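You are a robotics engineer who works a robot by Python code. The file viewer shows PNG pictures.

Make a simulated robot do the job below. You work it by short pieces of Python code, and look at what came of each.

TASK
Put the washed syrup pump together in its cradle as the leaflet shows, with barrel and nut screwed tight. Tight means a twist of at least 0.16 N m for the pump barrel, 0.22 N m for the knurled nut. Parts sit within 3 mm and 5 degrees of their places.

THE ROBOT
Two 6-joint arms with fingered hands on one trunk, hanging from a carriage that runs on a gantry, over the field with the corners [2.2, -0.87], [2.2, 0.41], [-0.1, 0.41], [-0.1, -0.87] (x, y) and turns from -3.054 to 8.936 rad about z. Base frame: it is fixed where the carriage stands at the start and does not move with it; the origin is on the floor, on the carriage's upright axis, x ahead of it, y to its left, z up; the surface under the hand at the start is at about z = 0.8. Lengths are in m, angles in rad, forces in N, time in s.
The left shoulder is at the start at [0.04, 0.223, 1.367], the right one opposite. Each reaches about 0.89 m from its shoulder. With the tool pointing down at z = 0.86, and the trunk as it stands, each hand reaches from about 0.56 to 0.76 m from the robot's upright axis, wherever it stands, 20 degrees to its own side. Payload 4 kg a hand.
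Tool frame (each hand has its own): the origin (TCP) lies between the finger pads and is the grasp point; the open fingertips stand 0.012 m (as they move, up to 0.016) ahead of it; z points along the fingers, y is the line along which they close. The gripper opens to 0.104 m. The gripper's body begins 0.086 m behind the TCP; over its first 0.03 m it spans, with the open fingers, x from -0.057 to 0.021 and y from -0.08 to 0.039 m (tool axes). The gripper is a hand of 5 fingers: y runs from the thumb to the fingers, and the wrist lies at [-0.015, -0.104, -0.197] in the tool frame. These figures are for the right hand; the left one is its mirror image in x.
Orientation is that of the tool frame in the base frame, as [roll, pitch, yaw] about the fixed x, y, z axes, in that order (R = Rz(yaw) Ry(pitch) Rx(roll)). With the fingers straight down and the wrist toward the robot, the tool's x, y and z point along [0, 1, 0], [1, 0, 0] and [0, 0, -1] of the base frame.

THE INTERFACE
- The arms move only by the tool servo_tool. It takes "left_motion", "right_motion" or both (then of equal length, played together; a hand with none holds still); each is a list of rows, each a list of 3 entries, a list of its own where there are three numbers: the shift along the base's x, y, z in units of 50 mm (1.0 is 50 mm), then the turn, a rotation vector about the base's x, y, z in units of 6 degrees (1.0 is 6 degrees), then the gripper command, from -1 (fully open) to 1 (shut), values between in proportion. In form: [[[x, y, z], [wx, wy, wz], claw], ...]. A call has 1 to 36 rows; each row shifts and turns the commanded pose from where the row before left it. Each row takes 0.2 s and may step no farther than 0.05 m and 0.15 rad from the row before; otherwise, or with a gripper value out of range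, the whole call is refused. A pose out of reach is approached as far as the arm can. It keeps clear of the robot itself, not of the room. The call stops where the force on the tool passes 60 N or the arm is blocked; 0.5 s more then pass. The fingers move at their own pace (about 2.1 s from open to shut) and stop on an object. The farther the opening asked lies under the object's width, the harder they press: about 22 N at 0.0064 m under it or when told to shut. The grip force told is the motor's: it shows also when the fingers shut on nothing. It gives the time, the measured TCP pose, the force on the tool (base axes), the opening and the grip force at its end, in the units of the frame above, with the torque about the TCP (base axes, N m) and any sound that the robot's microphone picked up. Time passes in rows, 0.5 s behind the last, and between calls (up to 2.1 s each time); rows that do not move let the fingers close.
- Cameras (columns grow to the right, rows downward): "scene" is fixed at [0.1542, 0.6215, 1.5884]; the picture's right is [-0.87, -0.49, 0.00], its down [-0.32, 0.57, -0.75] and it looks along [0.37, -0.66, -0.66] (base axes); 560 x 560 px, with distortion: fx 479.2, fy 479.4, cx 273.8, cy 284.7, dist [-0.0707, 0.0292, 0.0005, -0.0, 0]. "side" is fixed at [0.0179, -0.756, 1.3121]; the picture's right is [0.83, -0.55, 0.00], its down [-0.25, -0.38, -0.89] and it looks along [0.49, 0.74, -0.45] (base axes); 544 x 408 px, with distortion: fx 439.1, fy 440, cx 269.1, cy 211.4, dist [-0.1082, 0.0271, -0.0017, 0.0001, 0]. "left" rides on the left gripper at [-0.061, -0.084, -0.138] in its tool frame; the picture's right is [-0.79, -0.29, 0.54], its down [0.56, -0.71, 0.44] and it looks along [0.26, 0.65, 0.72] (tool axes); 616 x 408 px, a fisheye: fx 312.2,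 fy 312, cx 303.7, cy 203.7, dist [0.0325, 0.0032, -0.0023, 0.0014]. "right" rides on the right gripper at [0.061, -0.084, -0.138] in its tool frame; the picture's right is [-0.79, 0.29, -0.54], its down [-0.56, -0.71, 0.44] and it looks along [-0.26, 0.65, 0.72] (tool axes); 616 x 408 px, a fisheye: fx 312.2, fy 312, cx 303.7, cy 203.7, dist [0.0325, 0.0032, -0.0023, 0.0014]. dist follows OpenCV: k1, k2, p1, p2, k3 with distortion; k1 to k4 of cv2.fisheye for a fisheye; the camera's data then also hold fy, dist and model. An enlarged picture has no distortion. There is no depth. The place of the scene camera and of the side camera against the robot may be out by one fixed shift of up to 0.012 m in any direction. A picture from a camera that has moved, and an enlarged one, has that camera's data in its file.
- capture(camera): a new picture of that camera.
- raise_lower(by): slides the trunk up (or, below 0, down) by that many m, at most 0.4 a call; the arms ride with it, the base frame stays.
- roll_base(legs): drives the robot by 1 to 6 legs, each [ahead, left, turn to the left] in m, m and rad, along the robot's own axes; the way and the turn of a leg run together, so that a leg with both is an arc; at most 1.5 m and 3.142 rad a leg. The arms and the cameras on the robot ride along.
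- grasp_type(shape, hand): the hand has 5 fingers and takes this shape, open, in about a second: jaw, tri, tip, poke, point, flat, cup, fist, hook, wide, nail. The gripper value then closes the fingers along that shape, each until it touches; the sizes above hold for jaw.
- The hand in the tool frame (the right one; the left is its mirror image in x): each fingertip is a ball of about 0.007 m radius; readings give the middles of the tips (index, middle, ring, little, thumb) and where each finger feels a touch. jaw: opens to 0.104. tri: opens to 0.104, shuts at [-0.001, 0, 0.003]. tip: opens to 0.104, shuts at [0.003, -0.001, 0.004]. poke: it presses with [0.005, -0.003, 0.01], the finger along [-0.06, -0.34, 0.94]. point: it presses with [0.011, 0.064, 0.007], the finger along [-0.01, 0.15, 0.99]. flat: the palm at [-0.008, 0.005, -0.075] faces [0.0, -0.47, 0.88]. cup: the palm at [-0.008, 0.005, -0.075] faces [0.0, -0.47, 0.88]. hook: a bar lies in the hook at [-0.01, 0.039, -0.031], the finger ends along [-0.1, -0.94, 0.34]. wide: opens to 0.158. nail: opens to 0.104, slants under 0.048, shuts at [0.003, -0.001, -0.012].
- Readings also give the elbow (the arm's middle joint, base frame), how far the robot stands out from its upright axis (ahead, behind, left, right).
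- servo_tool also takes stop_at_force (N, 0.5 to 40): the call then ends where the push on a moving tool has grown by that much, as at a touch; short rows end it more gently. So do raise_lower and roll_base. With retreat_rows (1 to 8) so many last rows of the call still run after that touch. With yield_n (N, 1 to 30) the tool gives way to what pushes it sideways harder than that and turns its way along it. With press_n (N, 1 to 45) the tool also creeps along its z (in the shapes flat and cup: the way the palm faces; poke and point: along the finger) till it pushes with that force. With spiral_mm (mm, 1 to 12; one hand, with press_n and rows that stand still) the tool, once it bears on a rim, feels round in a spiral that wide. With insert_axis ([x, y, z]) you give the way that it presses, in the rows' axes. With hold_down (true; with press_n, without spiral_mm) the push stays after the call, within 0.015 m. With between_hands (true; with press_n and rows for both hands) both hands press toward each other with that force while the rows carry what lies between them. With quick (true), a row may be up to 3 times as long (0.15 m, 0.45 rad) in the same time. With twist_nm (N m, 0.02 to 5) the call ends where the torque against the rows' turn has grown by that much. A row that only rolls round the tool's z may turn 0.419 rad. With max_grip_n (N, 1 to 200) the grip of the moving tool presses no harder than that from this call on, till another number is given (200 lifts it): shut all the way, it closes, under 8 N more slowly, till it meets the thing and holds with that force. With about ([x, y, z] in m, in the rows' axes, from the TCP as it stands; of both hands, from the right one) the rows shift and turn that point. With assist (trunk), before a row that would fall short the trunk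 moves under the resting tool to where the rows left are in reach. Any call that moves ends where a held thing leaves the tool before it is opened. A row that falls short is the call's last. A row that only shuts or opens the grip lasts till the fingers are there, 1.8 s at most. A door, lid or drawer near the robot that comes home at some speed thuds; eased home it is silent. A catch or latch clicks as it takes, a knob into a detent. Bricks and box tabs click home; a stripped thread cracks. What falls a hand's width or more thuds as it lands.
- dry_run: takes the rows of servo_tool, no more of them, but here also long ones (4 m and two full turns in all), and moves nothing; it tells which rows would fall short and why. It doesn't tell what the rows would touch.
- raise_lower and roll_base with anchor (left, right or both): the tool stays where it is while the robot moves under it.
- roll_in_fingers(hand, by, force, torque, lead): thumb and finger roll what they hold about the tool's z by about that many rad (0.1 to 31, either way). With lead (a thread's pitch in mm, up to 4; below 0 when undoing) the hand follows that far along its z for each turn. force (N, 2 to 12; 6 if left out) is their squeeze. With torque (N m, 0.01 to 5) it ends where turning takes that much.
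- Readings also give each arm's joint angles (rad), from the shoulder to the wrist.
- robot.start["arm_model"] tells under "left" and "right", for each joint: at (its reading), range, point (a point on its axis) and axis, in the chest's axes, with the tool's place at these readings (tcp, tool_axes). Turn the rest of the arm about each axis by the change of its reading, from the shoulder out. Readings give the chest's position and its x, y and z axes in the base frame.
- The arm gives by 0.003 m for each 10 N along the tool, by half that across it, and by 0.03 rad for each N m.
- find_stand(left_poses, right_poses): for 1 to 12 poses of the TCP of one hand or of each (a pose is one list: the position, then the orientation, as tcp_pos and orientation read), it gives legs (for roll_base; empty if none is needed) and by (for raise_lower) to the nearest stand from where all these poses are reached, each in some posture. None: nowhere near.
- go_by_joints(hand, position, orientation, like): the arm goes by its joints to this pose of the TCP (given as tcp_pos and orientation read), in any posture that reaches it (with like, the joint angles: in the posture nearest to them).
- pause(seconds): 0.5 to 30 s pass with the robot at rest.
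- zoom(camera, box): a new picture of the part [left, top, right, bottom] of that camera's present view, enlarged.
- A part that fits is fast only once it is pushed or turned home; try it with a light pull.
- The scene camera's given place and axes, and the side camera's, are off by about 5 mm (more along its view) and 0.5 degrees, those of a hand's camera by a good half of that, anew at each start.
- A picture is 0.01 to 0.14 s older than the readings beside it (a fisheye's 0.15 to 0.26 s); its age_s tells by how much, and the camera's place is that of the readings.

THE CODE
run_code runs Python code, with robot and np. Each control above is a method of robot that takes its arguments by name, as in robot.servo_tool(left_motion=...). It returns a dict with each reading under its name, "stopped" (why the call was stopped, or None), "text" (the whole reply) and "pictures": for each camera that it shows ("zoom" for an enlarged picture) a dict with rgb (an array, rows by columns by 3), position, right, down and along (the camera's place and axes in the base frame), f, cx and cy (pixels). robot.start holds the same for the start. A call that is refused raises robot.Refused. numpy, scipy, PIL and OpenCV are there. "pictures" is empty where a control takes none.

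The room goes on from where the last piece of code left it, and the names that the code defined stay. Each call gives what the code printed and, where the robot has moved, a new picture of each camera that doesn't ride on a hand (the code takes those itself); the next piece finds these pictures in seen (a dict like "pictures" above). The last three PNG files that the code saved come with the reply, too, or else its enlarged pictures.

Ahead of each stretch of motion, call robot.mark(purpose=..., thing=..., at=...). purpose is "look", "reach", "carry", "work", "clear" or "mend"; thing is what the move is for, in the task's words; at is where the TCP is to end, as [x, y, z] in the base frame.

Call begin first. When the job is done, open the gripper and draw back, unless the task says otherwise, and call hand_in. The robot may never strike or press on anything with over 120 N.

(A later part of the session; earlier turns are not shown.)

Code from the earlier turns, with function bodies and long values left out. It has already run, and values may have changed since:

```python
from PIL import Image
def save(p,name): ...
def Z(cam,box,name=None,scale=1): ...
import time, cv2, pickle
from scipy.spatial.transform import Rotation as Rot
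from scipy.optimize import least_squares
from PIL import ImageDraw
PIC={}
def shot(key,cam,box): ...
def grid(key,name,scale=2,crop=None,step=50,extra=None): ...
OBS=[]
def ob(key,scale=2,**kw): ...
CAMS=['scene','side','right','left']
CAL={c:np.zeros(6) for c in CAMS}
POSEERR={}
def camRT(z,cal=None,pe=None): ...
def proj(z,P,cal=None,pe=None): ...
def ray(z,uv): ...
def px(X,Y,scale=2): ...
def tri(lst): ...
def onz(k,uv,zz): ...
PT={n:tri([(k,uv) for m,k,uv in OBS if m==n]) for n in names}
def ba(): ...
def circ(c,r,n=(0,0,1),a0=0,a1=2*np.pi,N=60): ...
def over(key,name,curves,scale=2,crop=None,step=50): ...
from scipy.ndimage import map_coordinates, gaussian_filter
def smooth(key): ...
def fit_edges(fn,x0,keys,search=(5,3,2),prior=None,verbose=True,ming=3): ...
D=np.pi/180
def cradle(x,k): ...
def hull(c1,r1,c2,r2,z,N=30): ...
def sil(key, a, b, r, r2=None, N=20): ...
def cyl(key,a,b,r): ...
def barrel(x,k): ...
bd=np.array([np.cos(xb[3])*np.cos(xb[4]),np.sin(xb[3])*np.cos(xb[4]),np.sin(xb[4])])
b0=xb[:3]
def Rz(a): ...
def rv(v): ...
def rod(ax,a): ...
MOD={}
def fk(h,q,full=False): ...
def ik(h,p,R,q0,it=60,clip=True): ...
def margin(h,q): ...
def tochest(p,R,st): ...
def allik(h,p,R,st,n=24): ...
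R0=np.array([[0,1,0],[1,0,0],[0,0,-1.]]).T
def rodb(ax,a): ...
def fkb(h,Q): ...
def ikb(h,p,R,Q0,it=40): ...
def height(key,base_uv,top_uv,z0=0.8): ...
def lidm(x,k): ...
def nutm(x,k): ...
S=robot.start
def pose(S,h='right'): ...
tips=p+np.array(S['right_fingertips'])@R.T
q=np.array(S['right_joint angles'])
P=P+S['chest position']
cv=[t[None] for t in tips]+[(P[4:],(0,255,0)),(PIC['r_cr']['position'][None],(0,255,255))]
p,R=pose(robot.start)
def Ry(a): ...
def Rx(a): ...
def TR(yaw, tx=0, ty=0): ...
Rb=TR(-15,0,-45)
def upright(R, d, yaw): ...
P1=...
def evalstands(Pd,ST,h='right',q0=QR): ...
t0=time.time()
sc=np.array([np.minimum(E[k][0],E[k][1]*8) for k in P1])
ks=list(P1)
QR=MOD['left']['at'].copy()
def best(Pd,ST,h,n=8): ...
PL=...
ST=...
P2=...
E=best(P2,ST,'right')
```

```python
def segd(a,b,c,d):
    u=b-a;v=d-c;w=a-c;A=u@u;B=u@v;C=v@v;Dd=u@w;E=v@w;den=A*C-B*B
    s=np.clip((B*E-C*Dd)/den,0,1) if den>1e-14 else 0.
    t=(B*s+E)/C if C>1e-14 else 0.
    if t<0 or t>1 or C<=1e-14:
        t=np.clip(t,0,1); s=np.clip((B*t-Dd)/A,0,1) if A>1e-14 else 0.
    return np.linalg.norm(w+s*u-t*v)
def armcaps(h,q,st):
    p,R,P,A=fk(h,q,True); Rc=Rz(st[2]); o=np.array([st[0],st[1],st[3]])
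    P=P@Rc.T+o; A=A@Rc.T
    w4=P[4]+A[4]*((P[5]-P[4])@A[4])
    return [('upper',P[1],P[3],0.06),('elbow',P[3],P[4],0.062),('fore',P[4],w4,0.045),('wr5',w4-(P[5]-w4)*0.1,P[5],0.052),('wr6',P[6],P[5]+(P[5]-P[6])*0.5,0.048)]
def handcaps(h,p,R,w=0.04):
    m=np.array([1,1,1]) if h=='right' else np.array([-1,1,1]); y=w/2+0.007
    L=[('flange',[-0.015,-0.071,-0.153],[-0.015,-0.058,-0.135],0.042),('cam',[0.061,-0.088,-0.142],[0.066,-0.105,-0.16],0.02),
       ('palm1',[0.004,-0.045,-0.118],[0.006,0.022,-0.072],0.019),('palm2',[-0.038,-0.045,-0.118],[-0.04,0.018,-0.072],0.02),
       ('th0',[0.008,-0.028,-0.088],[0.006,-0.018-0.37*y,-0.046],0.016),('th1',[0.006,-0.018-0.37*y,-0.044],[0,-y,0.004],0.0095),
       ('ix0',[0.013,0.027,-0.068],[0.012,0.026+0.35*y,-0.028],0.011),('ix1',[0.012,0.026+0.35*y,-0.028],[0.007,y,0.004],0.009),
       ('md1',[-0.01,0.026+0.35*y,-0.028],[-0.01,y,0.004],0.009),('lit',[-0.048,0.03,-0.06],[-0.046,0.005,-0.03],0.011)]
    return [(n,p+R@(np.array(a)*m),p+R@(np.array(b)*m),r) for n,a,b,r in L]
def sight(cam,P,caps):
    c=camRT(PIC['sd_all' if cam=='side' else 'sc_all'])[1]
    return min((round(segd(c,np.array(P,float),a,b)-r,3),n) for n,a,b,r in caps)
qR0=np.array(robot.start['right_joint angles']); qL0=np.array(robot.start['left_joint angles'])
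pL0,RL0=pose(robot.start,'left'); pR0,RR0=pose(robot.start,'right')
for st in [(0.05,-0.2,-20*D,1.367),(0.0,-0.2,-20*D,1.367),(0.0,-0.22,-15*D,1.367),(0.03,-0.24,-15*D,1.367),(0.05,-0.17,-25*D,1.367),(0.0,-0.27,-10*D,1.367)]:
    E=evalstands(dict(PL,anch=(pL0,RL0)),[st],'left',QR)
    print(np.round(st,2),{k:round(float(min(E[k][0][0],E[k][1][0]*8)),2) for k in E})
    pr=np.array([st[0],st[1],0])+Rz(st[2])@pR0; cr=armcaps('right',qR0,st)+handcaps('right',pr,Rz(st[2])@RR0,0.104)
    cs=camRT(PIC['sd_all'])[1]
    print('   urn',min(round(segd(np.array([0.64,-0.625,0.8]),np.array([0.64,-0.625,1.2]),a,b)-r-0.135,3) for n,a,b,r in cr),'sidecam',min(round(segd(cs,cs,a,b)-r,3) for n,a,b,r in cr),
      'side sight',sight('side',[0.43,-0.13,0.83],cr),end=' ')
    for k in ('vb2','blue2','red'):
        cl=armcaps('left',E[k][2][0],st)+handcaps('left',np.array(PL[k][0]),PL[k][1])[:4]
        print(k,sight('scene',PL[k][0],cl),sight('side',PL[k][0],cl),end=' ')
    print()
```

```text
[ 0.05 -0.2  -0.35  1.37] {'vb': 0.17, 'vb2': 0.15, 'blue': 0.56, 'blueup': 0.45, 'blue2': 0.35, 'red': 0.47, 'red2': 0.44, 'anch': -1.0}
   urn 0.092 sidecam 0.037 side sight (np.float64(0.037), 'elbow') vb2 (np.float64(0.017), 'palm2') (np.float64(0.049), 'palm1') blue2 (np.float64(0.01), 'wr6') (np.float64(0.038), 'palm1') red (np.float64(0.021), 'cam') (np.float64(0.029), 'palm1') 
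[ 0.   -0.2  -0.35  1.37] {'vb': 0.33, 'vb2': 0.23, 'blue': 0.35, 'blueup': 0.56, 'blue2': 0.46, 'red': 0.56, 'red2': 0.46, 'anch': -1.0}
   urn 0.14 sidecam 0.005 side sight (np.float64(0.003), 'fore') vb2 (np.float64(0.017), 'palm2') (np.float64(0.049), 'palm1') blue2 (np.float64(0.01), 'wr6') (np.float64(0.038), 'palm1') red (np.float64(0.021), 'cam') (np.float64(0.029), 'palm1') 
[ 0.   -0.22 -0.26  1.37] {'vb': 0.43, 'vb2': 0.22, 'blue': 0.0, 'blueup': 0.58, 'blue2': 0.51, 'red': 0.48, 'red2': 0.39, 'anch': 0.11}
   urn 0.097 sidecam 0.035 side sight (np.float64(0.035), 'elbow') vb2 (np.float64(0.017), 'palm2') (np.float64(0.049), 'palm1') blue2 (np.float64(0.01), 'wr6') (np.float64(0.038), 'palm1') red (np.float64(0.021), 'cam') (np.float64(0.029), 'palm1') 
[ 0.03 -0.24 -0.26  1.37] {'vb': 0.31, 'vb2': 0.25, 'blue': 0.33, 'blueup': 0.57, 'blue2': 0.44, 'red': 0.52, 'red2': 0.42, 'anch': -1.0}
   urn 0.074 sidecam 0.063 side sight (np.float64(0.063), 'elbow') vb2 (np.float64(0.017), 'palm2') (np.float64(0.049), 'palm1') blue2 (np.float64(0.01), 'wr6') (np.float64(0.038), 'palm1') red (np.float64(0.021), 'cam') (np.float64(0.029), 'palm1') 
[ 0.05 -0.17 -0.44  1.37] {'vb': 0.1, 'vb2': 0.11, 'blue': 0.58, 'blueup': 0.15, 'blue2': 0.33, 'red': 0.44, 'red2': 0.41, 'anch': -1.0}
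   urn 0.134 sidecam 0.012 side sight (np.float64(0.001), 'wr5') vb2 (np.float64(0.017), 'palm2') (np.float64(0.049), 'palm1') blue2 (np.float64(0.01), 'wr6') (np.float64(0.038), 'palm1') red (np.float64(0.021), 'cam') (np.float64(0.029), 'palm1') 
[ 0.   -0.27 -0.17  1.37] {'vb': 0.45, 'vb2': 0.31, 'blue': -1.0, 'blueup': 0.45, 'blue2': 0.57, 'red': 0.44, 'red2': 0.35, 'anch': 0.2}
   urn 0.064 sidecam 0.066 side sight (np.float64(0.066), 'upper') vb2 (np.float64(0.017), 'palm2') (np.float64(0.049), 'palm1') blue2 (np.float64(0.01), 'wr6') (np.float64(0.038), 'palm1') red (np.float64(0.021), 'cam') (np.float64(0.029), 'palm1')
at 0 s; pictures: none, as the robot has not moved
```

```python
print('tube rack',onz('sc_h',px(628,712),0.805),onz('sc_h',px(590,750),0.805))
LAST=robot.start; CMD={h:pose(robot.start,h) for h in('left','right')}; GR={'left':-1.,'right':-1.}
ZCH=1.3669
def stand(S=None):
    S=S or LAST; c=S['chest position']; ax=np.array(S['chest axes'])
    return (c[0],c[1],S['robot x, y, heading'][2],c[2])
def gw(w,full=0.104): return float(np.clip(1-2*w/full,-1,1))
def plan(h,wps,v=0.04,w=0.12,sm=1,start=None,g0=None):
    p0,Ra=start or CMD[h]; g0=GR[h] if g0 is None else g0
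    K=[(np.array(p0,float),Ra,g0)];cost=[]
    for wp in wps:
        p,R,g=wp[:3]; vv=wp[3] if len(wp)>3 else v
        pa,Ra,ga=K[-1]; p=pa if p is None else np.array(p,float); R=Ra if R is None else R; g=ga if g is None else g
        cost.append(max(np.linalg.norm(p-pa)/vv,Rot.from_matrix(R@Ra.T).magnitude()/w,1e-3)); K.append((p,R,g))
    cs=np.r_[0,np.cumsum(cost)]; n=max(1,int(np.ceil(cs[-1]-1e-6))); Ps=[];Qs=[];Gs=[]
    for s in np.linspace(0,cs[-1],n+1):
        i=min(np.searchsorted(cs,s,side='right')-1,len(cost)-1); f=(s-cs[i])/cost[i]; a,b=K[i],K[i+1]
        Ps.append(a[0]+(b[0]-a[0])*f); Qs.append(Rot.from_matrix(rv(Rot.from_matrix(b[1]@a[1].T).as_rotvec()*f)@a[1]).as_quat()); Gs.append(a[2]+(b[2]-a[2])*f)
    Ps=np.array(Ps);Qs=np.array(Qs);Gs=np.array(Gs)
    for i in range(1,len(Qs)):
        if Qs[i]@Qs[i-1]<0: Qs[i]*=-1
    X=np.c_[Ps,Qs,Gs]
    for k in range(sm):
        X=np.vstack([X[:1],X,X[-1:]]); X=(X[1:]+X[:-1])/2
    return [(x[:3],Rot.from_quat(x[3:7]).as_matrix(),float(np.clip(x[7],-1,1))) for x in X]
def torows(tr):
    return [[((b[0]-a[0])/0.05).tolist(),(Rot.from_matrix(b[1]@a[1].T).as_rotvec()/(6*D)).tolist(),b[2]] for a,b in zip(tr[:-1],tr[1:])]
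def show(S,h):
    p,R=pose(S,h); e=Rot.from_matrix(R@CMD[h][1].T).as_rotvec()
    print('t=%.1f'%S['clock'],h,'p',p,'err mm',((p-CMD[h][0])*1000).round(1),'deg',(e/D).round(2),'F',S[h+'_force'],'T',S[h+'_torque'],'w',S[h+'_width'],'ff',S[h+'_finger_force'],'stopped',S['stopped'])
    ex=[l for l in S['text'].split('\n') if not any(l.startswith(k) for k in ('left_','right_','clock','trunk travel','robot x','stands out','chest '))]
    ex+=[l for l in S['text'].split('\n') if l.startswith(h+'_') and l.split(':')[0] not in robot.start]
    if ex: print('   ',ex)
LOG=[]
def run(h,tr,hold=0,resync=False,quiet=False,**kw):
    global LAST
    rows=torows(tr)+[[[0,0,0],[0,0,0],tr[-1][2]]]*hold
    for i in range(0,len(rows),36):
        S=robot.servo_tool(**{h+'_motion':rows[i:i+36]},**kw); LAST=S; LOG.append(S)
        if S['stopped']: break
    GR[h]=tr[-1][2]
    CMD[h]=pose(S,h) if (S['stopped'] or resync) else (tr[-1][0],tr[-1][1])
    if not quiet: show(S,h)
    return S
OBST={'riser':([0.601,0.1094,0.81],[0.601,0.1094,0.943],0.0125),'piston':([0.5905,0.007,0.81],[0.5905,0.007,0.921],0.005),'spring':([0.517,-0.0475,0.80],[0.517,-0.0475,0.864],0.014),
'barrel':(b0,b0+bd*0.125,0.021),'urn':([0.64,-0.625,0.8],[0.64,-0.625,1.15],0.125),'hopper':([0.758,0.504,0.8],[0.758,0.504,0.96],0.085),'post':([0.599,0.666,0.8],[0.599,0.666,0.99],0.03),
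'nut':([0.5623,-0.281,0.81],[0.5623,-0.281,0.815],0.024),'spout':([0.527,-0.14,0.83],[0.523,-0.205,0.82],0.012)}
LFp=np.array([0.6728,-0.0123,0.8]); LFu=np.array([0.016,-0.418,0]); LFv=np.array([0.152,0.009,0.26])
for i,f in enumerate(np.linspace(0,1,14)): OBST['leaf%d'%i]=(LFp+LFv*f,LFp+LFv*f+LFu,0.005)
def check(h,tr,st=None,q=None,skip=(),full=0.104,dry=True):
    st_=st or stand(); q=np.array(LAST[h+'_joint angles']) if q is None else q; worst={}; mm=9; em=0; svm=9; dqm=0
    for i,(p,R,g) in enumerate(tr):
        pc,Rc=tochest(p,R,st_); Q,e,mg,sv=ikb(h,pc[None],Rc[None],q[None],15); dqm=max(dqm,np.abs(Q[0]-q).max()) if i else 0; q=Q[0]; mm=min(mm,mg[0]); em=max(em,e[0]); svm=min(svm,sv[0])
        for n,a,b,r in armcaps(h,q,st_)+handcaps(h,p,R,(1-g)*full/2):
            for o,(c,d_,ro) in OBST.items():
                if o in skip: continue
                dd=segd(a,b,np.array(c,float),np.array(d_,float))-r-ro; o='leaf' if o.startswith('leaf') else o
                if o not in worst or dd<worst[o][0]: worst[o]=(round(float(dd),3),n,i)
            if n[:2] not in('th','ix','md'):
                for x in (a,b):
                    if x[0]>0.31-r:
                        dd=x[2]-r-0.8
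                        if 'table' not in worst or dd<worst['table'][0]: worst['table']=(round(float(dd),3),n,i)
    print('rows',len(tr)-1,'margin %.2f sv %.3f ikerr %.4f dq %.2f'%(mm,svm,em,dqm),'q',q.round(2),{k:v for k,v in worst.items() if v[0]<0.06})
    if dry and st is None and len(tr)<=37: print('  dry:',robot.dry_run(**{h+'_motion':torows(tr)})['text'])
    return q
def leg(to,S=None):
    x,y,th,_=stand(S); a=to[2]-th; d=Rz(-th)[:2,:2]@(np.array(to[:2])-[x,y])
    if abs(a)>1e-6: d=np.linalg.solve(np.array([[np.sin(a),-(1-np.cos(a))],[1-np.cos(a),np.sin(a)]])/a,d)
    return [float(d[0]),float(d[1]),float(a)]
STL=(0.03,-0.24,-15*D,1.367)
tr=plan('left',[([0.425,0.205,0.955],TR(-40.6),gw(0.062))]); q=check('left',tr)
check('left',tr[-1:],st=STL,q=q); print(leg(STL))
```

```text
tube rack [ 0.466  -1.0493  0.805 ] [ 0.4708 -0.9926  0.805 ]
rows 9 margin 0.34 sv 0.080 ikerr 0.0000 dq 0.11 q [-0.    0.02  0.    2.17  0.42 -1.64 -0.56] {'hopper': (0.057, 'md1', 0)}
  dry: every row is in reach
left fingertips at the last pose, as now bent (base frame): [[0.461, 0.159, 0.951], [0.475, 0.175, 0.95], [0.489, 0.191, 0.954], [0.501, 0.211, 0.972], [0.379, 0.244, 0.952]]
rows 0 margin 0.22 sv 0.006 ikerr 0.1768 dq 0.00 q [-0.93  1.81  0.    2.02  2.29 -0.1  -0.89] {}
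[0.06075391810038369, -0.23371374151342528, -0.2647993877991494]
at 0 s; pictures: scene, side
```

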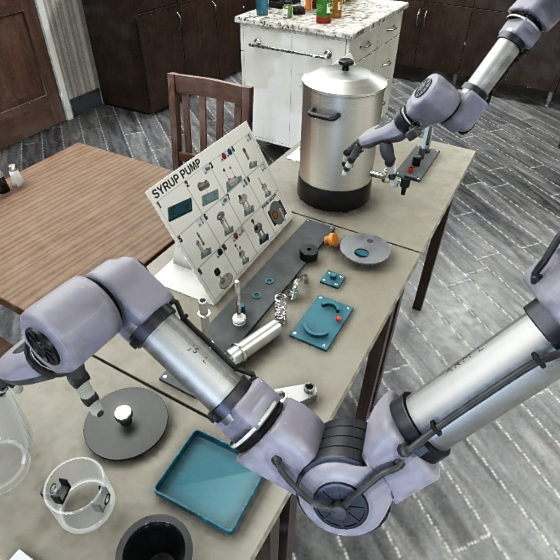

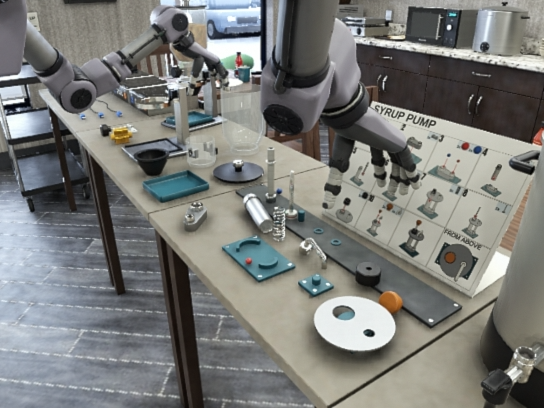

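```python
def vbm(x,k):
    bx,by,a,z=x[:4]; B=np.array([bx,by]); u=np.array([np.cos(a),np.sin(a)]); S_=B-0.06*u
    out=sil(k,[*S_,z+0.002],[*S_,z+0.009],0.010,N=8)
    H=hull(B,x[4],S_,x[5],z)
    if k=='sd_vb': out+=sil(k,[*B,z+0.003],[*B,z+0.009],0.015,N=8)+[H[30:58],H[88:],H[58:88]]
    else: out+=[H[30:58] if proj(k,H[44])[0,1]<proj(k,H[100])[0,1] else H[88:]]
    return out
xv=fit_edges(vbm,[0.4087,0.1499,49.4*D,0.819,0.0235,0.0155],['sd_vb','sc_vb'],search=(4,3,2),prior=[.01,.01,.1,.003,.001,.001]); print(xv[2]/D)
uV=np.array([np.cos(xv[2]),np.sin(xv[2]),0]); gV=np.array([xv[0],xv[1],0.818])-0.017*uV; yV=xv[2]/D-90; print(gV,yV)
tr=plan('left',[(gV+[0.012,0.02,0.12],TR(yV),gw(0.066)),(gV+[0,0,0.065],None,None,0.03),(gV,None,None,0.02)],sm=2); q=check('left',tr)
```

```text
fit [0.4087 0.1494 0.855  0.8182 0.0235 0.0159] med res 0.25 169
48.988160062979226
[0.3976 0.1366 0.818 ] -41.011839937020774
rows 16 margin 0.14 sv 0.084 ikerr 0.0000 dq 0.13 q [-0.15 -0.22  0.    1.86  0.24 -1.25 -0.83] {'hopper': (0.057, 'md1', 0), 'table': (0.037, 'lit', 16)}
  dry: left hand would fall short: row 10, 11, 12 (row 10: the arm would meet the robot's body; short by 0.005 m and 0.0 rad; another posture of the arm reaches the last pose; with assist the robot looks for a place from which the rows are in reach)
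left fingertips at the last pose, as now bent (base frame): [[0.433, 0.091, 0.814], [0.448, 0.106, 0.813], [0.461, 0.122, 0.817], [0.474, 0.143, 0.835], [0.352, 0.176, 0.815]]
at 0 s; pictures: scene, side
```

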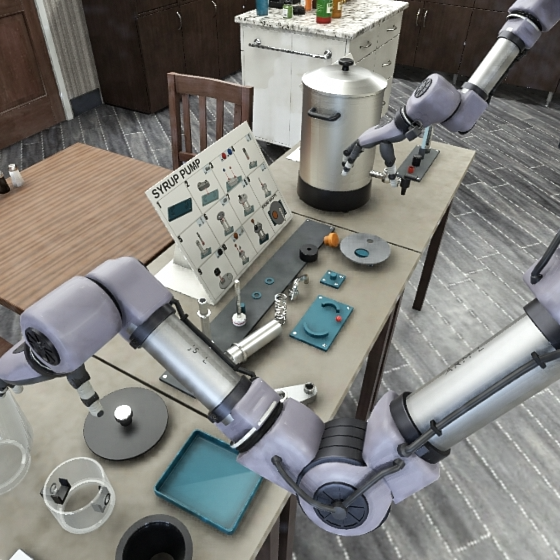

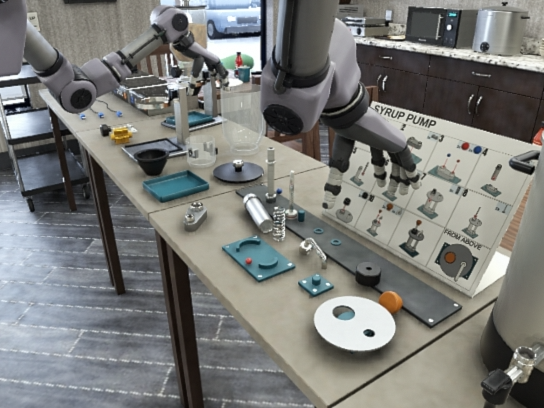

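```python
def sync(S):
    global LAST
    LAST=S; LOG.append(S)
    for h in('left','right'): CMD[h]=pose(S,h)
def roll(to,**kw):
    S=robot.roll_base(legs=[leg(to)],**kw); sync(S); print('base',S['robot x, y, heading'],S['chest position'],S['chest axes'],S['stopped'],CMD['left'][0],CMD['right'][0]); return S
def shape(h,s):
    global LAST
    S=robot.grasp_type(shape=s,hand=h); LAST=S; LOG.append(S); GR[h]=-1.; print(s,S[h+'_fingertips'],S[h+'_width']); return S
robot.mark(purpose='reach',thing='valve body',at=gV.tolist())
S=roll((0.0,-0.10,-4*D)); print(S['text'])
S=shape('left','tri')
tr=plan('left',[(gV+[0.012,0.02,0.12],TR(yV),gw(0.066)),(gV+[0,0,0.06],None,None,0.03)],sm=2); q=check('left',tr)
```

```text
base [-0.0013, -0.1017, -0.073] [-0.0001, -0.0994, 1.367] [[0.9973, -0.0731, 0.0001], [0.0731, 0.9973, -0.0001], [-0.0001, 0.0001, 1.0]] None [0.6221 0.2811 1.045 ] [ 0.4218 -0.4745  1.0459]
clock: 1.3
left_tcp_pos: [0.6221, 0.2811, 1.045]
left_orientation: [-3.14, -0.001, 1.497]
left_force: [0.9, 0.1, -0.4]
left_torque: [0.0, -0.02, -0.02]
left_width: 0.1039
left_finger_force: 0.0
left_shape: jaw
left_fingertips: [[-0.0111, 0.0581, 0.0039], [0.0099, 0.0589, 0.0033], [0.0309, 0.0589, -0.0003], [0.0552, 0.0546, -0.0179], [0.0003, -0.0588, 0.0027]]
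left_joint angles: [0.471, 0.454, 0.0, 1.648, 0.45, -1.464, 0.033]
left_elbow: [0.2329, 0.259, 1.1031]
right_tcp_pos: [0.4218, -0.4745, 1.0459]
right_orientation: [3.141, 0.0, 1.5]
right_force: [-1.3, -0.6, -0.7]
right_torque: [0.02, 0.02, 0.02]
right_width: 0.1037
right_finger_force: 0.0
right_shape: jaw
right_fingertips: [[0.0101, 0.0577, 0.0022], [-0.0101, 0.059, 0.0039], [-0.0312, 0.0597, 0.0001], [-0.0549, 0.0552, -0.018], [0.0003, -0.0596, 0.0019]]
right_joint angles: [-0.833, 2.056, 0.0, 2.232, 0.141, -0.623, 1.943]
right_elbow: [0.139, -0.6385, 1.4512]
trunk travel left (down, up): [-0.7, 0.1]
robot x, y, heading: [-0.0013, -0.1017, -0.073]
stands out: [0.669, 0.094, 0.487, 0.609]
chest position: [-0.0001, -0.0994, 1.367]
chest axes: [[0.9973, -0.0731, 0.0001], [0.0731, 0.9973, -0.0001], [-0.0001, 0.0001, 1.0]]
tri [[-0.0111, 0.0581, 0.0039], [0.0099, 0.0589, 0.0033], [0.026, -0.0081, -0.0514], [0.0421, -0.0098, -0.0576], [0.0003, -0.0588, 0.0027]] 0.1039
rows 11 margin 0.31 sv 0.074 ikerr 0.0000 dq 0.11 q [-0.25  0.28  0.    2.11  0.58 -1.27 -0.5 ] {}
  dry: every row is in reach
left fingertips at the last pose, as now bent (base frame): [[0.433, 0.09, 0.875], [0.448, 0.105, 0.874], [0.408, 0.161, 0.929], [0.417, 0.175, 0.935], [0.352, 0.175, 0.876]]
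at 2 s; pictures: scene, side
```

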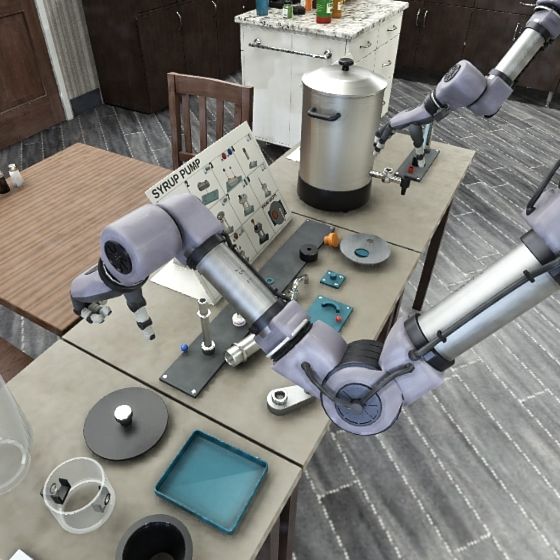

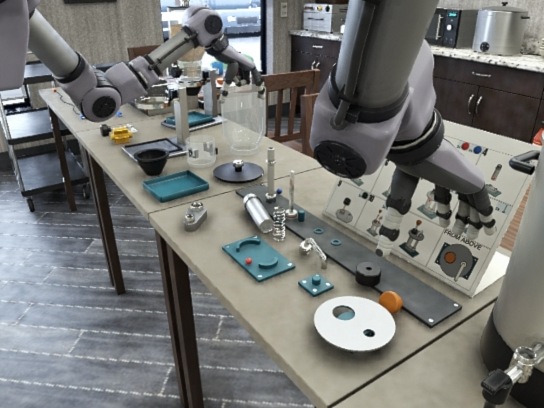

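```python
def fullpic(cam):
    z=dict(robot.capture(camera=cam)['pictures'][cam]); z['cam']=cam; return z
def projfull(z,P):
    R,p=camRT(z); q=(np.atleast_2d(P)-p)@R; k=z['dist']
    if z['model']=='fisheye':
        r=np.hypot(q[:,0],q[:,1]); th=np.arctan2(r,q[:,2]); td=th*(1+k[0]*th**2+k[1]*th**4+k[2]*th**6+k[3]*th**8); s=td/np.maximum(r,1e-9)
        return np.c_[z['f']*q[:,0]*s+z['cx'],z['fy']*q[:,1]*s+z['cy']]
    x=q[:,0]/q[:,2];y=q[:,1]/q[:,2];r2=x*x+y*y;s=1+k[0]*r2+k[1]*r2*r2
    return np.c_[z['f']*x*s+z['cx'],z['fy']*y*s+z['cy']]
FULL={}; NP=[0]; POSES={}
def look(cam):
    z=fullpic(cam); FULL[cam]=z
    if cam in('left','right'):
        NP[0]+=1; z['pid']='%s%d'%(cam,NP[0]); p,R=pose(LAST,cam)
        POSES[z['pid']]=dict(S=LAST,cmd=CMD[cam],z={k:v for k,v in z.items() if k!='rgb'})
    return z
def around(key,cam,P,size):
    z=FULL[cam]; H,W=z['rgb'].shape[:2]; u,v=projfull(z,P)[0]
    if not(2<u<W-2 and 2<v<H-2): return None
    hw=size/2; hh=hw*(H/W if cam=='side' else 1)
    u=np.clip(u,hw,W-hw); v=np.clip(v,hh,H-hh)
    s=shot(key,cam,[u-hw,v-hh,u+hw,v+hh]); s['pid']=z.get('pid'); return s
LMR={n:0.0043 for n in ['c_pp','c_pm','c_mp','c_mm','k_pp','k_pm','k_mp','k_mm','p_pp','p_pm','p_mp','p_mm']}; LMR.update(w1=0.010,w2=0.010)
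def outline(key,n):
    c=PT[n]
    if n in('red','blue'):
        d=c-camRT(PIC[key])[1]; return [circ(c,{'red':0.006,'blue':0.0072}[n],d,N=48)]
    if n in('w1','w2'): return [circ(c,0.0102,N=48)]
    return [circ(c-[0,0,0.0004],LMR[n],N=48)]
def detect(key,n,rad=0.006):
    z=PIC[key]; im=smooth(key); H,W=im.shape[:2]; uv=proj(key,outline(key,n)[0]); c=proj(key,PT[n])[0]
    sc=np.linalg.norm(uv-uv.mean(0),axis=1).mean()
    if uv.min()<3 or uv[:,0].max()>W-4 or uv[:,1].max()>H-4: return None
    t=np.gradient(uv,axis=0); t/=np.linalg.norm(t,axis=1)[:,None]; nn=np.c_[-t[:,1],t[:,0]]
    R_=z['f']*rad/((PT[n]-camRT(z)[1])@camRT(z)[0][:,2])
    def score(off,e,s=1.0):
        P=uv.mean(0)+(uv-uv.mean(0))*s+off[:,None,:]; a=P+e*nn; b=P-e*nn
        g=np.stack([map_coordinates(im[...,ch],[a[...,1],a[...,0]],order=1,mode='nearest')-map_coordinates(im[...,ch],[b[...,1],b[...,0]],order=1,mode='nearest') for ch in range(3)],-1)
        return np.sqrt(np.linalg.norm(g,axis=-1)).mean(1)
    st=max(1,sc/8); gx=np.arange(-R_,R_+.1,st); off=np.array([(a,b) for a in gx for b in gx]); s=score(off,max(1.5,sc/6)); o=off[s.argmax()]
    gx=np.arange(-2*st,2*st+.01,st/4); off=o+np.array([(a,b) for a in gx for b in gx]); bs=(-1,)
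    for s_ in (0.94,1.0,1.06):
        s=score(off,max(1.0,sc/12),s_)
        if s.max()>bs[0]: bs=(s.max(),off[s.argmax()],s_)
    return c+bs[1],bs[0],uv.mean(0)+(uv-uv.mean(0))*bs[2]+bs[1],sc
CAND=[]
def marks(cams,names=None,name='a.png',rad=0.006):
    tiles=[]; CAND.clear()
    for cam in cams:
        z=look(cam)
        for n in names or list(LMR)+['red','blue']:
            key='%s_%s'%(z.get('pid') or cam+str(len(PIC)),n)
            R,p=camRT(z)
            if ((PT[n]-p)@R[:,2])/np.linalg.norm(PT[n]-p)<0.45: continue
            if around(key,cam,PT[n],90) is None: continue
            r=detect(key,n,rad)
            if r is None: continue
            c,s,o,sc=r; h=int(max(sc*2.6,16)); x0,y0=int(c[0])-h,int(c[1])-h
            im=Image.fromarray(np.asarray(PIC[key]['rgb']).astype(np.uint8)).crop((x0,y0,x0+2*h,y0+2*h)).resize((160,160),Image.BICUBIC); d=ImageDraw.Draw(im); k=80/h
            d.line([((a-x0+.5)*k,(b-y0+.5)*k) for a,b in o],fill=(255,0,0)); d.text((2,2),'%d %s %s %.1f'%(len(CAND),cam,n,s),fill=(255,255,0))
            tiles.append(im); CAND.append((n,key,tuple(c)))
    if tiles:
        M=Image.new('RGB',(160*7,160*((len(tiles)+6)//7)))
        for i,t in enumerate(tiles): M.paste(t,(160*(i%7),160*(i//7)))
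        M.save(name)
for k in PIC:
    if PIC[k]['cam'] in('left','right') and 'pid' not in PIC[k]: PIC[k]['pid']=PIC[k]['cam']+'0'
marks(['left','right','scene','side'])
save(FULL['left'],'b.png'); save(FULL['right'],'c.png')
for h in('left','right'):
    p,R=pose(LAST,h); print(h,R.T@(FULL[h]['position']-p),R.T@FULL[h]['along'],R.T@FULL[h]['right'])
    p,R=pose(robot.start,h); z=PIC['l_a' if h=='left' else 'r_cr']; print(h,R.T@(z['position']-p),R.T@z['along'],R.T@z['right'])
```

```text
left [-0.0607 -0.0837 -0.1372] [0.2554 0.6481 0.7175] [-0.7903 -0.2876  0.5411]
left [-0.0604 -0.0844 -0.1352] [0.2568 0.6464 0.7185] [-0.7898 -0.2883  0.5415]
right [ 0.0611 -0.0818 -0.1366] [-0.2594  0.6462  0.7176] [-0.7894  0.2862 -0.5431]
right [ 0.0616 -0.0846 -0.1371] [-0.2581  0.6475  0.7169] [-0.7881  0.2881 -0.5439]
at 2 s; pictures: a.png, b.png, c.png
```

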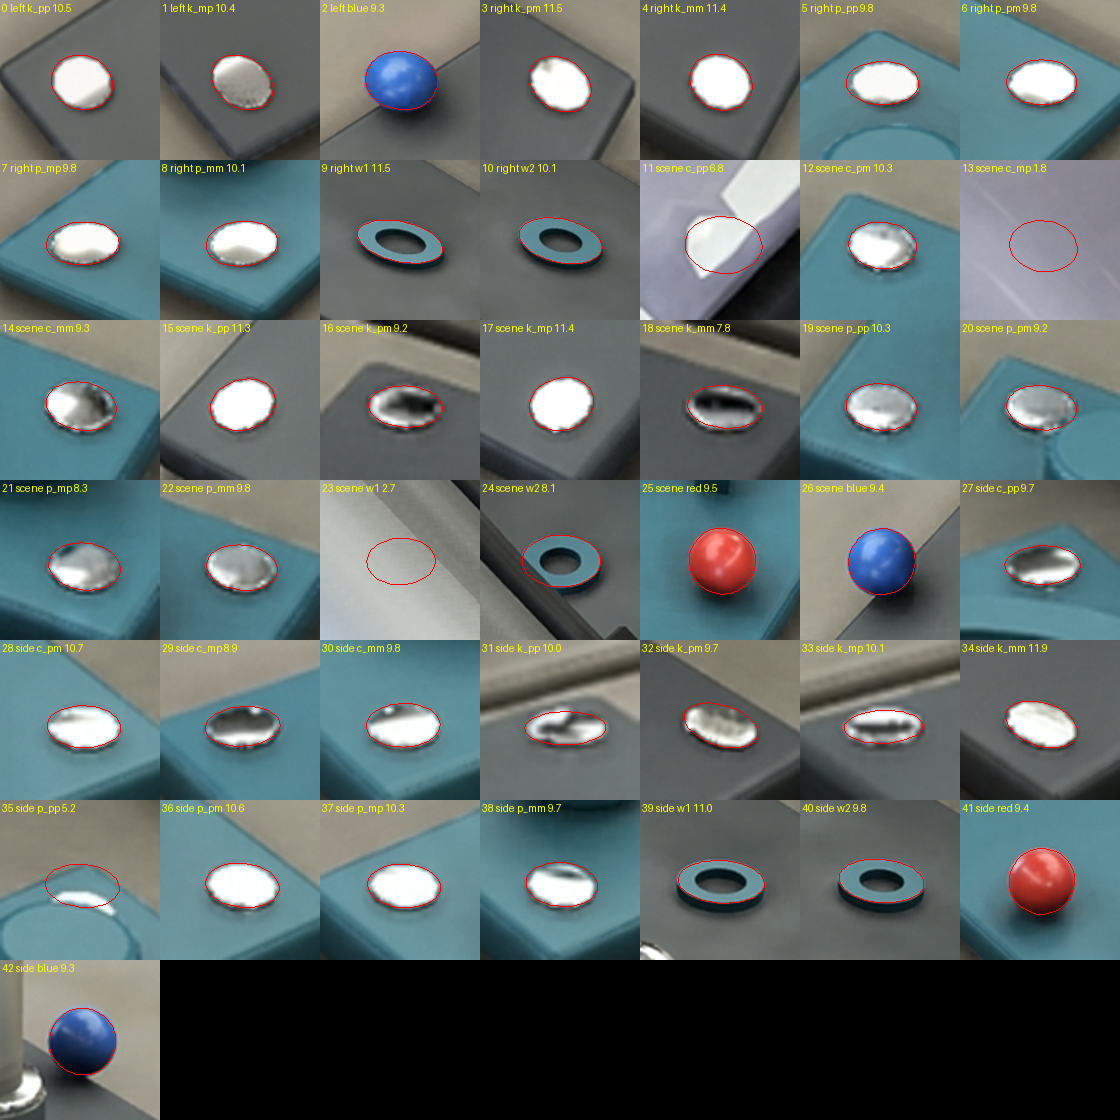

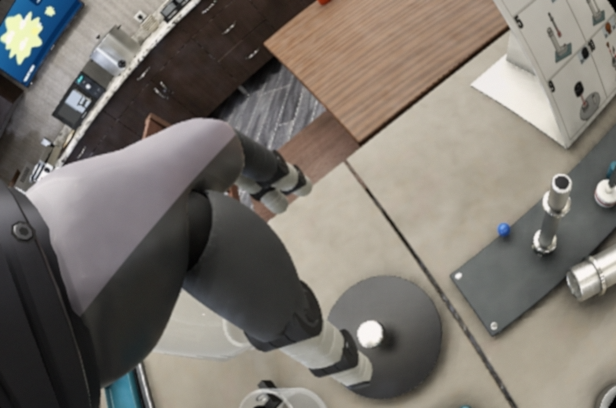

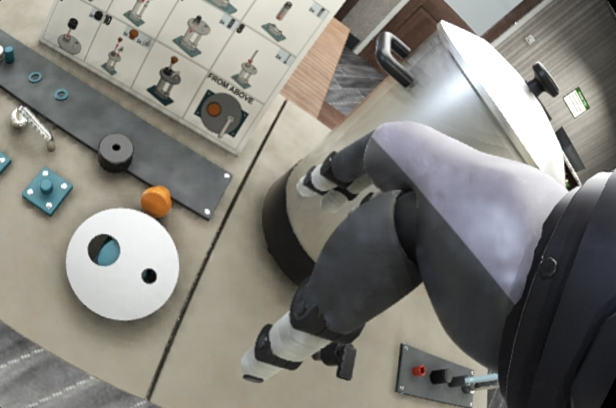

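```python
def accept(bad=(),only=None):
    for i,(n,k,uv) in enumerate(CAND):
        if i in bad or (only is not None and i not in only): continue
        OBS.append((n,k,uv))
accept(bad=(11,13,23,24,35))
for h in('left','right'):
    z=PIC['l_a' if h=='left' else 'r_cr']; POSES[h+'0']=dict(S=robot.start,cmd=pose(robot.start,h),z={k:v for k,v in z.items() if k not in('rgb','sm')})
def rawRT(z):
    R=np.array([z['right'],z['down'],z['along']],float).T; u,s,vt=np.linalg.svd(R); return u@vt,np.array(z['position'],float)
MPOS={'left':np.array([-0.061,-0.084,-0.1376]),'right':np.array([0.061,-0.084,-0.1376])}; MROT={}
def mount():
    Rs=[]; F=np.diag([-1,1,1.])
    for pid,d in POSES.items():
        h=d['z']['cam']; M=pose(d['S'],h)[1].T@rawRT(d['z'])[0]; Rs.append(M if h=='right' else F@M@F)
    MROT['right']=Rot.from_matrix(np.array(Rs)).mean().as_matrix(); MROT['left']=F@MROT['right']@F
def tcp_of(pid,e=None):
    d=POSES[pid]; h=d['z']['cam']; R,p=rawRT(d['z']); e=POSEERR.get(pid,np.zeros(6)) if e is None else e
    Rt=rv(e[3:])@R@MROT[h].T; return p+e[:3]-Rt@MPOS[h],Rt
from scipy.sparse import lil_matrix
GROUPS=(['c_pp','c_pm','c_mp','c_mm','k_pp','k_pm','k_mp','k_mm','p_pp','p_pm','p_mp','p_mm'],['w1','w2'],['lidB','lidS'])
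def ba(verbose=True):
    mount()
    names=sorted({o[0] for o in OBS}); pids=sorted({PIC[o[1]].get('pid') for o in OBS}-{None}); ni={n:i for i,n in enumerate(names)}
    views={}
    for n,k,uv in OBS:
        z=PIC[k]; v=views.setdefault((z['cam'],z.get('pid')),dict(RT=rawRT(z),i=[],xy=[],w=[],k=[])); v['i'].append(ni[n]); v['k'].append((n,k))
        xy=np.array([(uv[0]-z['cx'])/z['f'],(uv[1]-z['cy'])/z['f']]); v['xy'].append(xy)
        v['w'].append(1/np.hypot(0.5/z['f'],0.00012/np.linalg.norm(PT[n]-v['RT'][1])*(1+xy@xy)))
    for v in views.values():
        for a in('i','xy','w'): v[a]=np.array(v[a])
    o1=24;o2=24+6*len(pids); meas={pid:pose(POSES[pid]['S'],POSES[pid]['z']['cam']) for pid in pids}
    def res(x,rep=False):
        X=x[o2:].reshape(-1,3); r=[]
        for (cam,pid),v in views.items():
            c=x[6*CAMS.index(cam):][:6]; R,p=v['RT']; p=p+R@c[:3]; R=R@rv(c[3:])
            if pid: e=x[o1+6*pids.index(pid):][:6]; p=p+e[:3]; R=rv(e[3:])@R
            q=(X[v['i']]-p)@R; rr=(q[:,:2]/q[:,2:]-v['xy'])*v['w'][:,None]; r.append(rr.ravel())
            if rep:
                bad=[(k,np.round(a,1).tolist()) for k,a in zip(v['k'],rr) if np.abs(a).max()>3]
                if bad: print('  outliers',bad)
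        for i,c in enumerate(CAMS):
            s=(0.008,0.009) if c in('scene','side') else (0.002,0.004); r.append(x[6*i:6*i+3]/s[0]); r.append(x[6*i+3:6*i+6]/s[1])
        for i,pid in enumerate(pids):
            e=x[o1+6*i:][:6]; r.append(e[:3]/0.0008); r.append(e[3:]/0.0012); p,R=tcp_of(pid,e)
            r.append((p-meas[pid][0])/0.0008); r.append(Rot.from_matrix(R@meas[pid][1].T).as_rotvec()/0.0012)
        for grp in GROUPS:
            zs=X[[ni[g] for g in grp],2]; r.append((zs-zs.mean())/0.0001)
        return np.concatenate(r)
    x0=np.concatenate([CAL[c] for c in CAMS]+[POSEERR.get(p,np.zeros(6)) for p in pids]+[PT[n] for n in names])
    s=least_squares(res,x0,loss='soft_l1',f_scale=2,x_scale=0.001,max_nfev=25)
    x=s.x; old=PT['c_pp'].copy()
    for i,c in enumerate(CAMS): CAL[c]=x[6*i:6*i+6]
    for i,p in enumerate(pids): POSEERR[p]=x[o1+6*i:][:6]
    for n in names: PT[n]=x[o2+3*ni[n]:][:3]
    if verbose:
        res(x,True); print('rms',np.sqrt(np.mean(s.fun**2)).round(2),'shift c_pp mm',((PT['c_pp']-old)*1000).round(2),'cradle',np.mean([PT[n] for n in GROUPS[0][:4]],0))
        for c in CAMS: print(' ',c,CAL[c])
        for pid in pids[-3:] if False else sorted(pids,key=lambda s:int(s.lstrip('leftright')))[-3:]:
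            p,R=tcp_of(pid); cp,cR=POSES[pid]['cmd']
            print(' ',pid,'tcp',p,'-read',((p-meas[pid][0])*1000).round(1),'-cmd',((p-cp)*1000).round(1),(Rot.from_matrix(R@cR.T).as_rotvec()/D).round(2))
ba()
S=run('left',tr); print(S['left_fingertips'])
marks(['left']); save(FULL['left'],'b.png')
```

```text
rms 0.59 shift c_pp mm [-0.1  -0.38  0.97] cradle [ 0.4313 -0.0905  0.8069]
  scene [-0.0019  0.007   0.0088 -0.0071  0.0008 -0.007 ]
  side [-0.0029 -0.0004  0.006  -0.0054  0.0055  0.003 ]
  right [ 0.0023  0.0012 -0.0018  0.0027 -0.0051  0.0017]
  left [-0.001   0.0009  0.0018  0.0006 -0.001   0.0012]
  right0 tcp [ 0.4491 -0.3428  1.0456] -read [-0.3 -0.3  0. ] -cmd [-0.3 -0.3  0. ] [-0.07 -0.01  0.02]
  left1 tcp [0.6225 0.281  1.0446] -read [ 0.5  0.1 -0.4] -cmd [ 0.4 -0.1 -0.4] [-0.06 -0.04 -0.03]
  right2 tcp [ 0.4225 -0.4745  1.0451] -read [ 0.9  0.3 -0.6] -cmd [ 0.7 -0.  -0.8] [-0.    0.02 -0.05]
t=5.0 left p [0.3956 0.1357 0.8785] err mm [-2.  -0.9  0.5] deg [-0.06 -0.07 -0.11] F [-0.3, -0.9, -1.2] T [0.01, 0.01, -0.02] w 0.0668 ff 0.1 stopped None
    ["left joints allow a turn about the tool's z of: [1.222, -0.873]"]
[[-0.009, 0.0403, 0.0044], [0.0103, 0.0398, 0.0042], [0.0263, -0.0073, -0.0557], [0.0418, -0.0092, -0.0621], [0.0003, -0.0405, 0.0032]]
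at 5 s; pictures: scene, side, a.png, b.png
```

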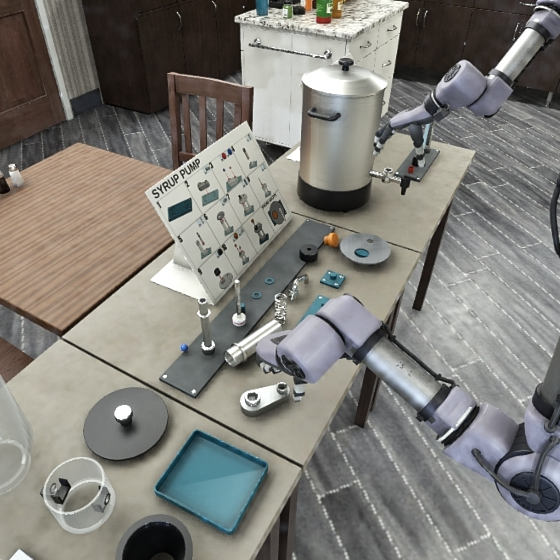

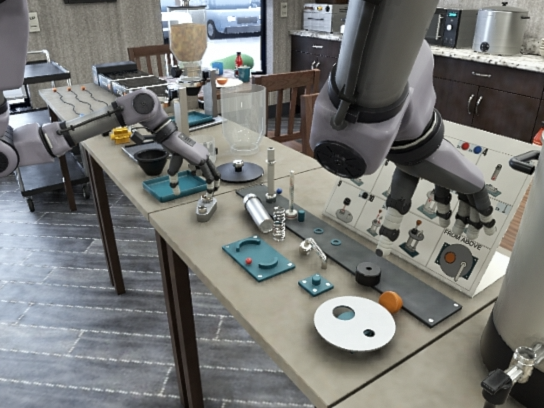

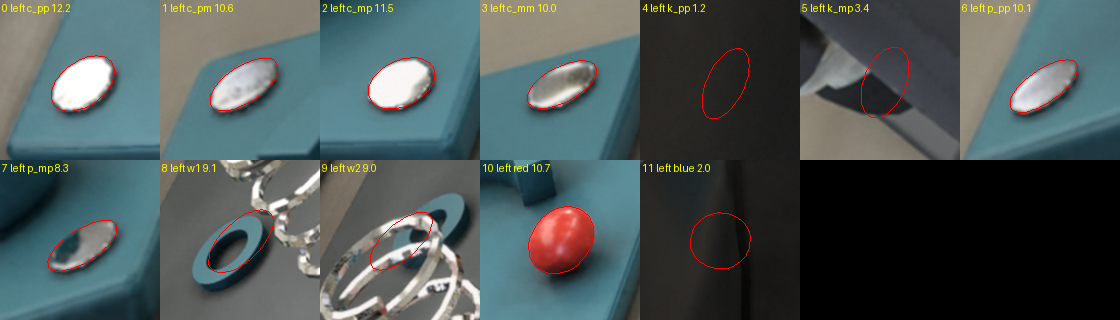

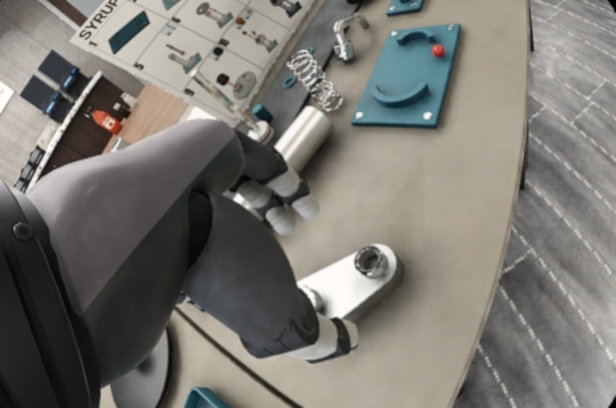

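```python
accept(bad=(4,5,8,9,11)); ba()
look('scene');look('side')
cV=np.array([0.39,0.128,0.83])
around('l_vb','left',PT['vbS'],110); around('sc_vb2','scene',cV,93); around('sd_vb2','side',cV+[0,0,0.025],100)
p,R=tcp_of(FULL['left']['pid']); tips=p+np.array(LAST['left_fingertips'])@R.T
def ballc(key,c,r): return circ(c,r,np.array(c)-camRT(PIC[key])[1],N=40)
def vbc(x):
    B=np.array(x[:2]); u=np.array([np.cos(x[2]),np.sin(x[2])]); S_=B-0.06*u; z=x[3]
    return [hull(B,0.0237,S_,0.0157,z),(hull(B,0.0237,S_,0.0157,z-0.0195),(0,255,0)),circ([*B,z+0.012],0.015),circ([*S_,z+0.012],0.010)]
xv=np.array([0.4085,0.149,49*D,0.8195])
for k,n in zip(['l_vb','sc_vb2','sd_vb2'],'abc'):
    over(k,n+'.png',vbc(xv)+[(ballc(k,t,0.007),(0,255,255)) for t in tips])
```

```text
rms 0.59 shift c_pp mm [-0.33  0.18 -0.34] cradle [ 0.4309 -0.0905  0.8066]
  scene [-0.0004  0.0073  0.0074 -0.0071 -0.0004 -0.0072]
  side [-0.0029 -0.0001  0.0049 -0.0053  0.0051  0.0023]
  right [ 0.0024  0.0015 -0.002   0.0033 -0.0052  0.0011]
  left [-0.0022  0.002   0.0022  0.0016  0.0015  0.0004]
  left1 tcp [0.6224 0.2809 1.0446] -read [ 0.4  0.  -0.4] -cmd [ 0.3 -0.2 -0.4] [-0.07 -0.03 -0.02]
  right2 tcp [ 0.4226 -0.4746  1.0451] -read [ 1.   0.2 -0.6] -cmd [ 0.8 -0.1 -0.8] [-0.    0.01 -0.05]
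  left3 tcp [0.3958 0.1364 0.8778] -read [ 0.2  0.7 -0.7] -cmd [-1.8 -0.3 -0.2] [-0.06 -0.09 -0.13]
at 5 s; pictures: a.png, b.png, c.png
```

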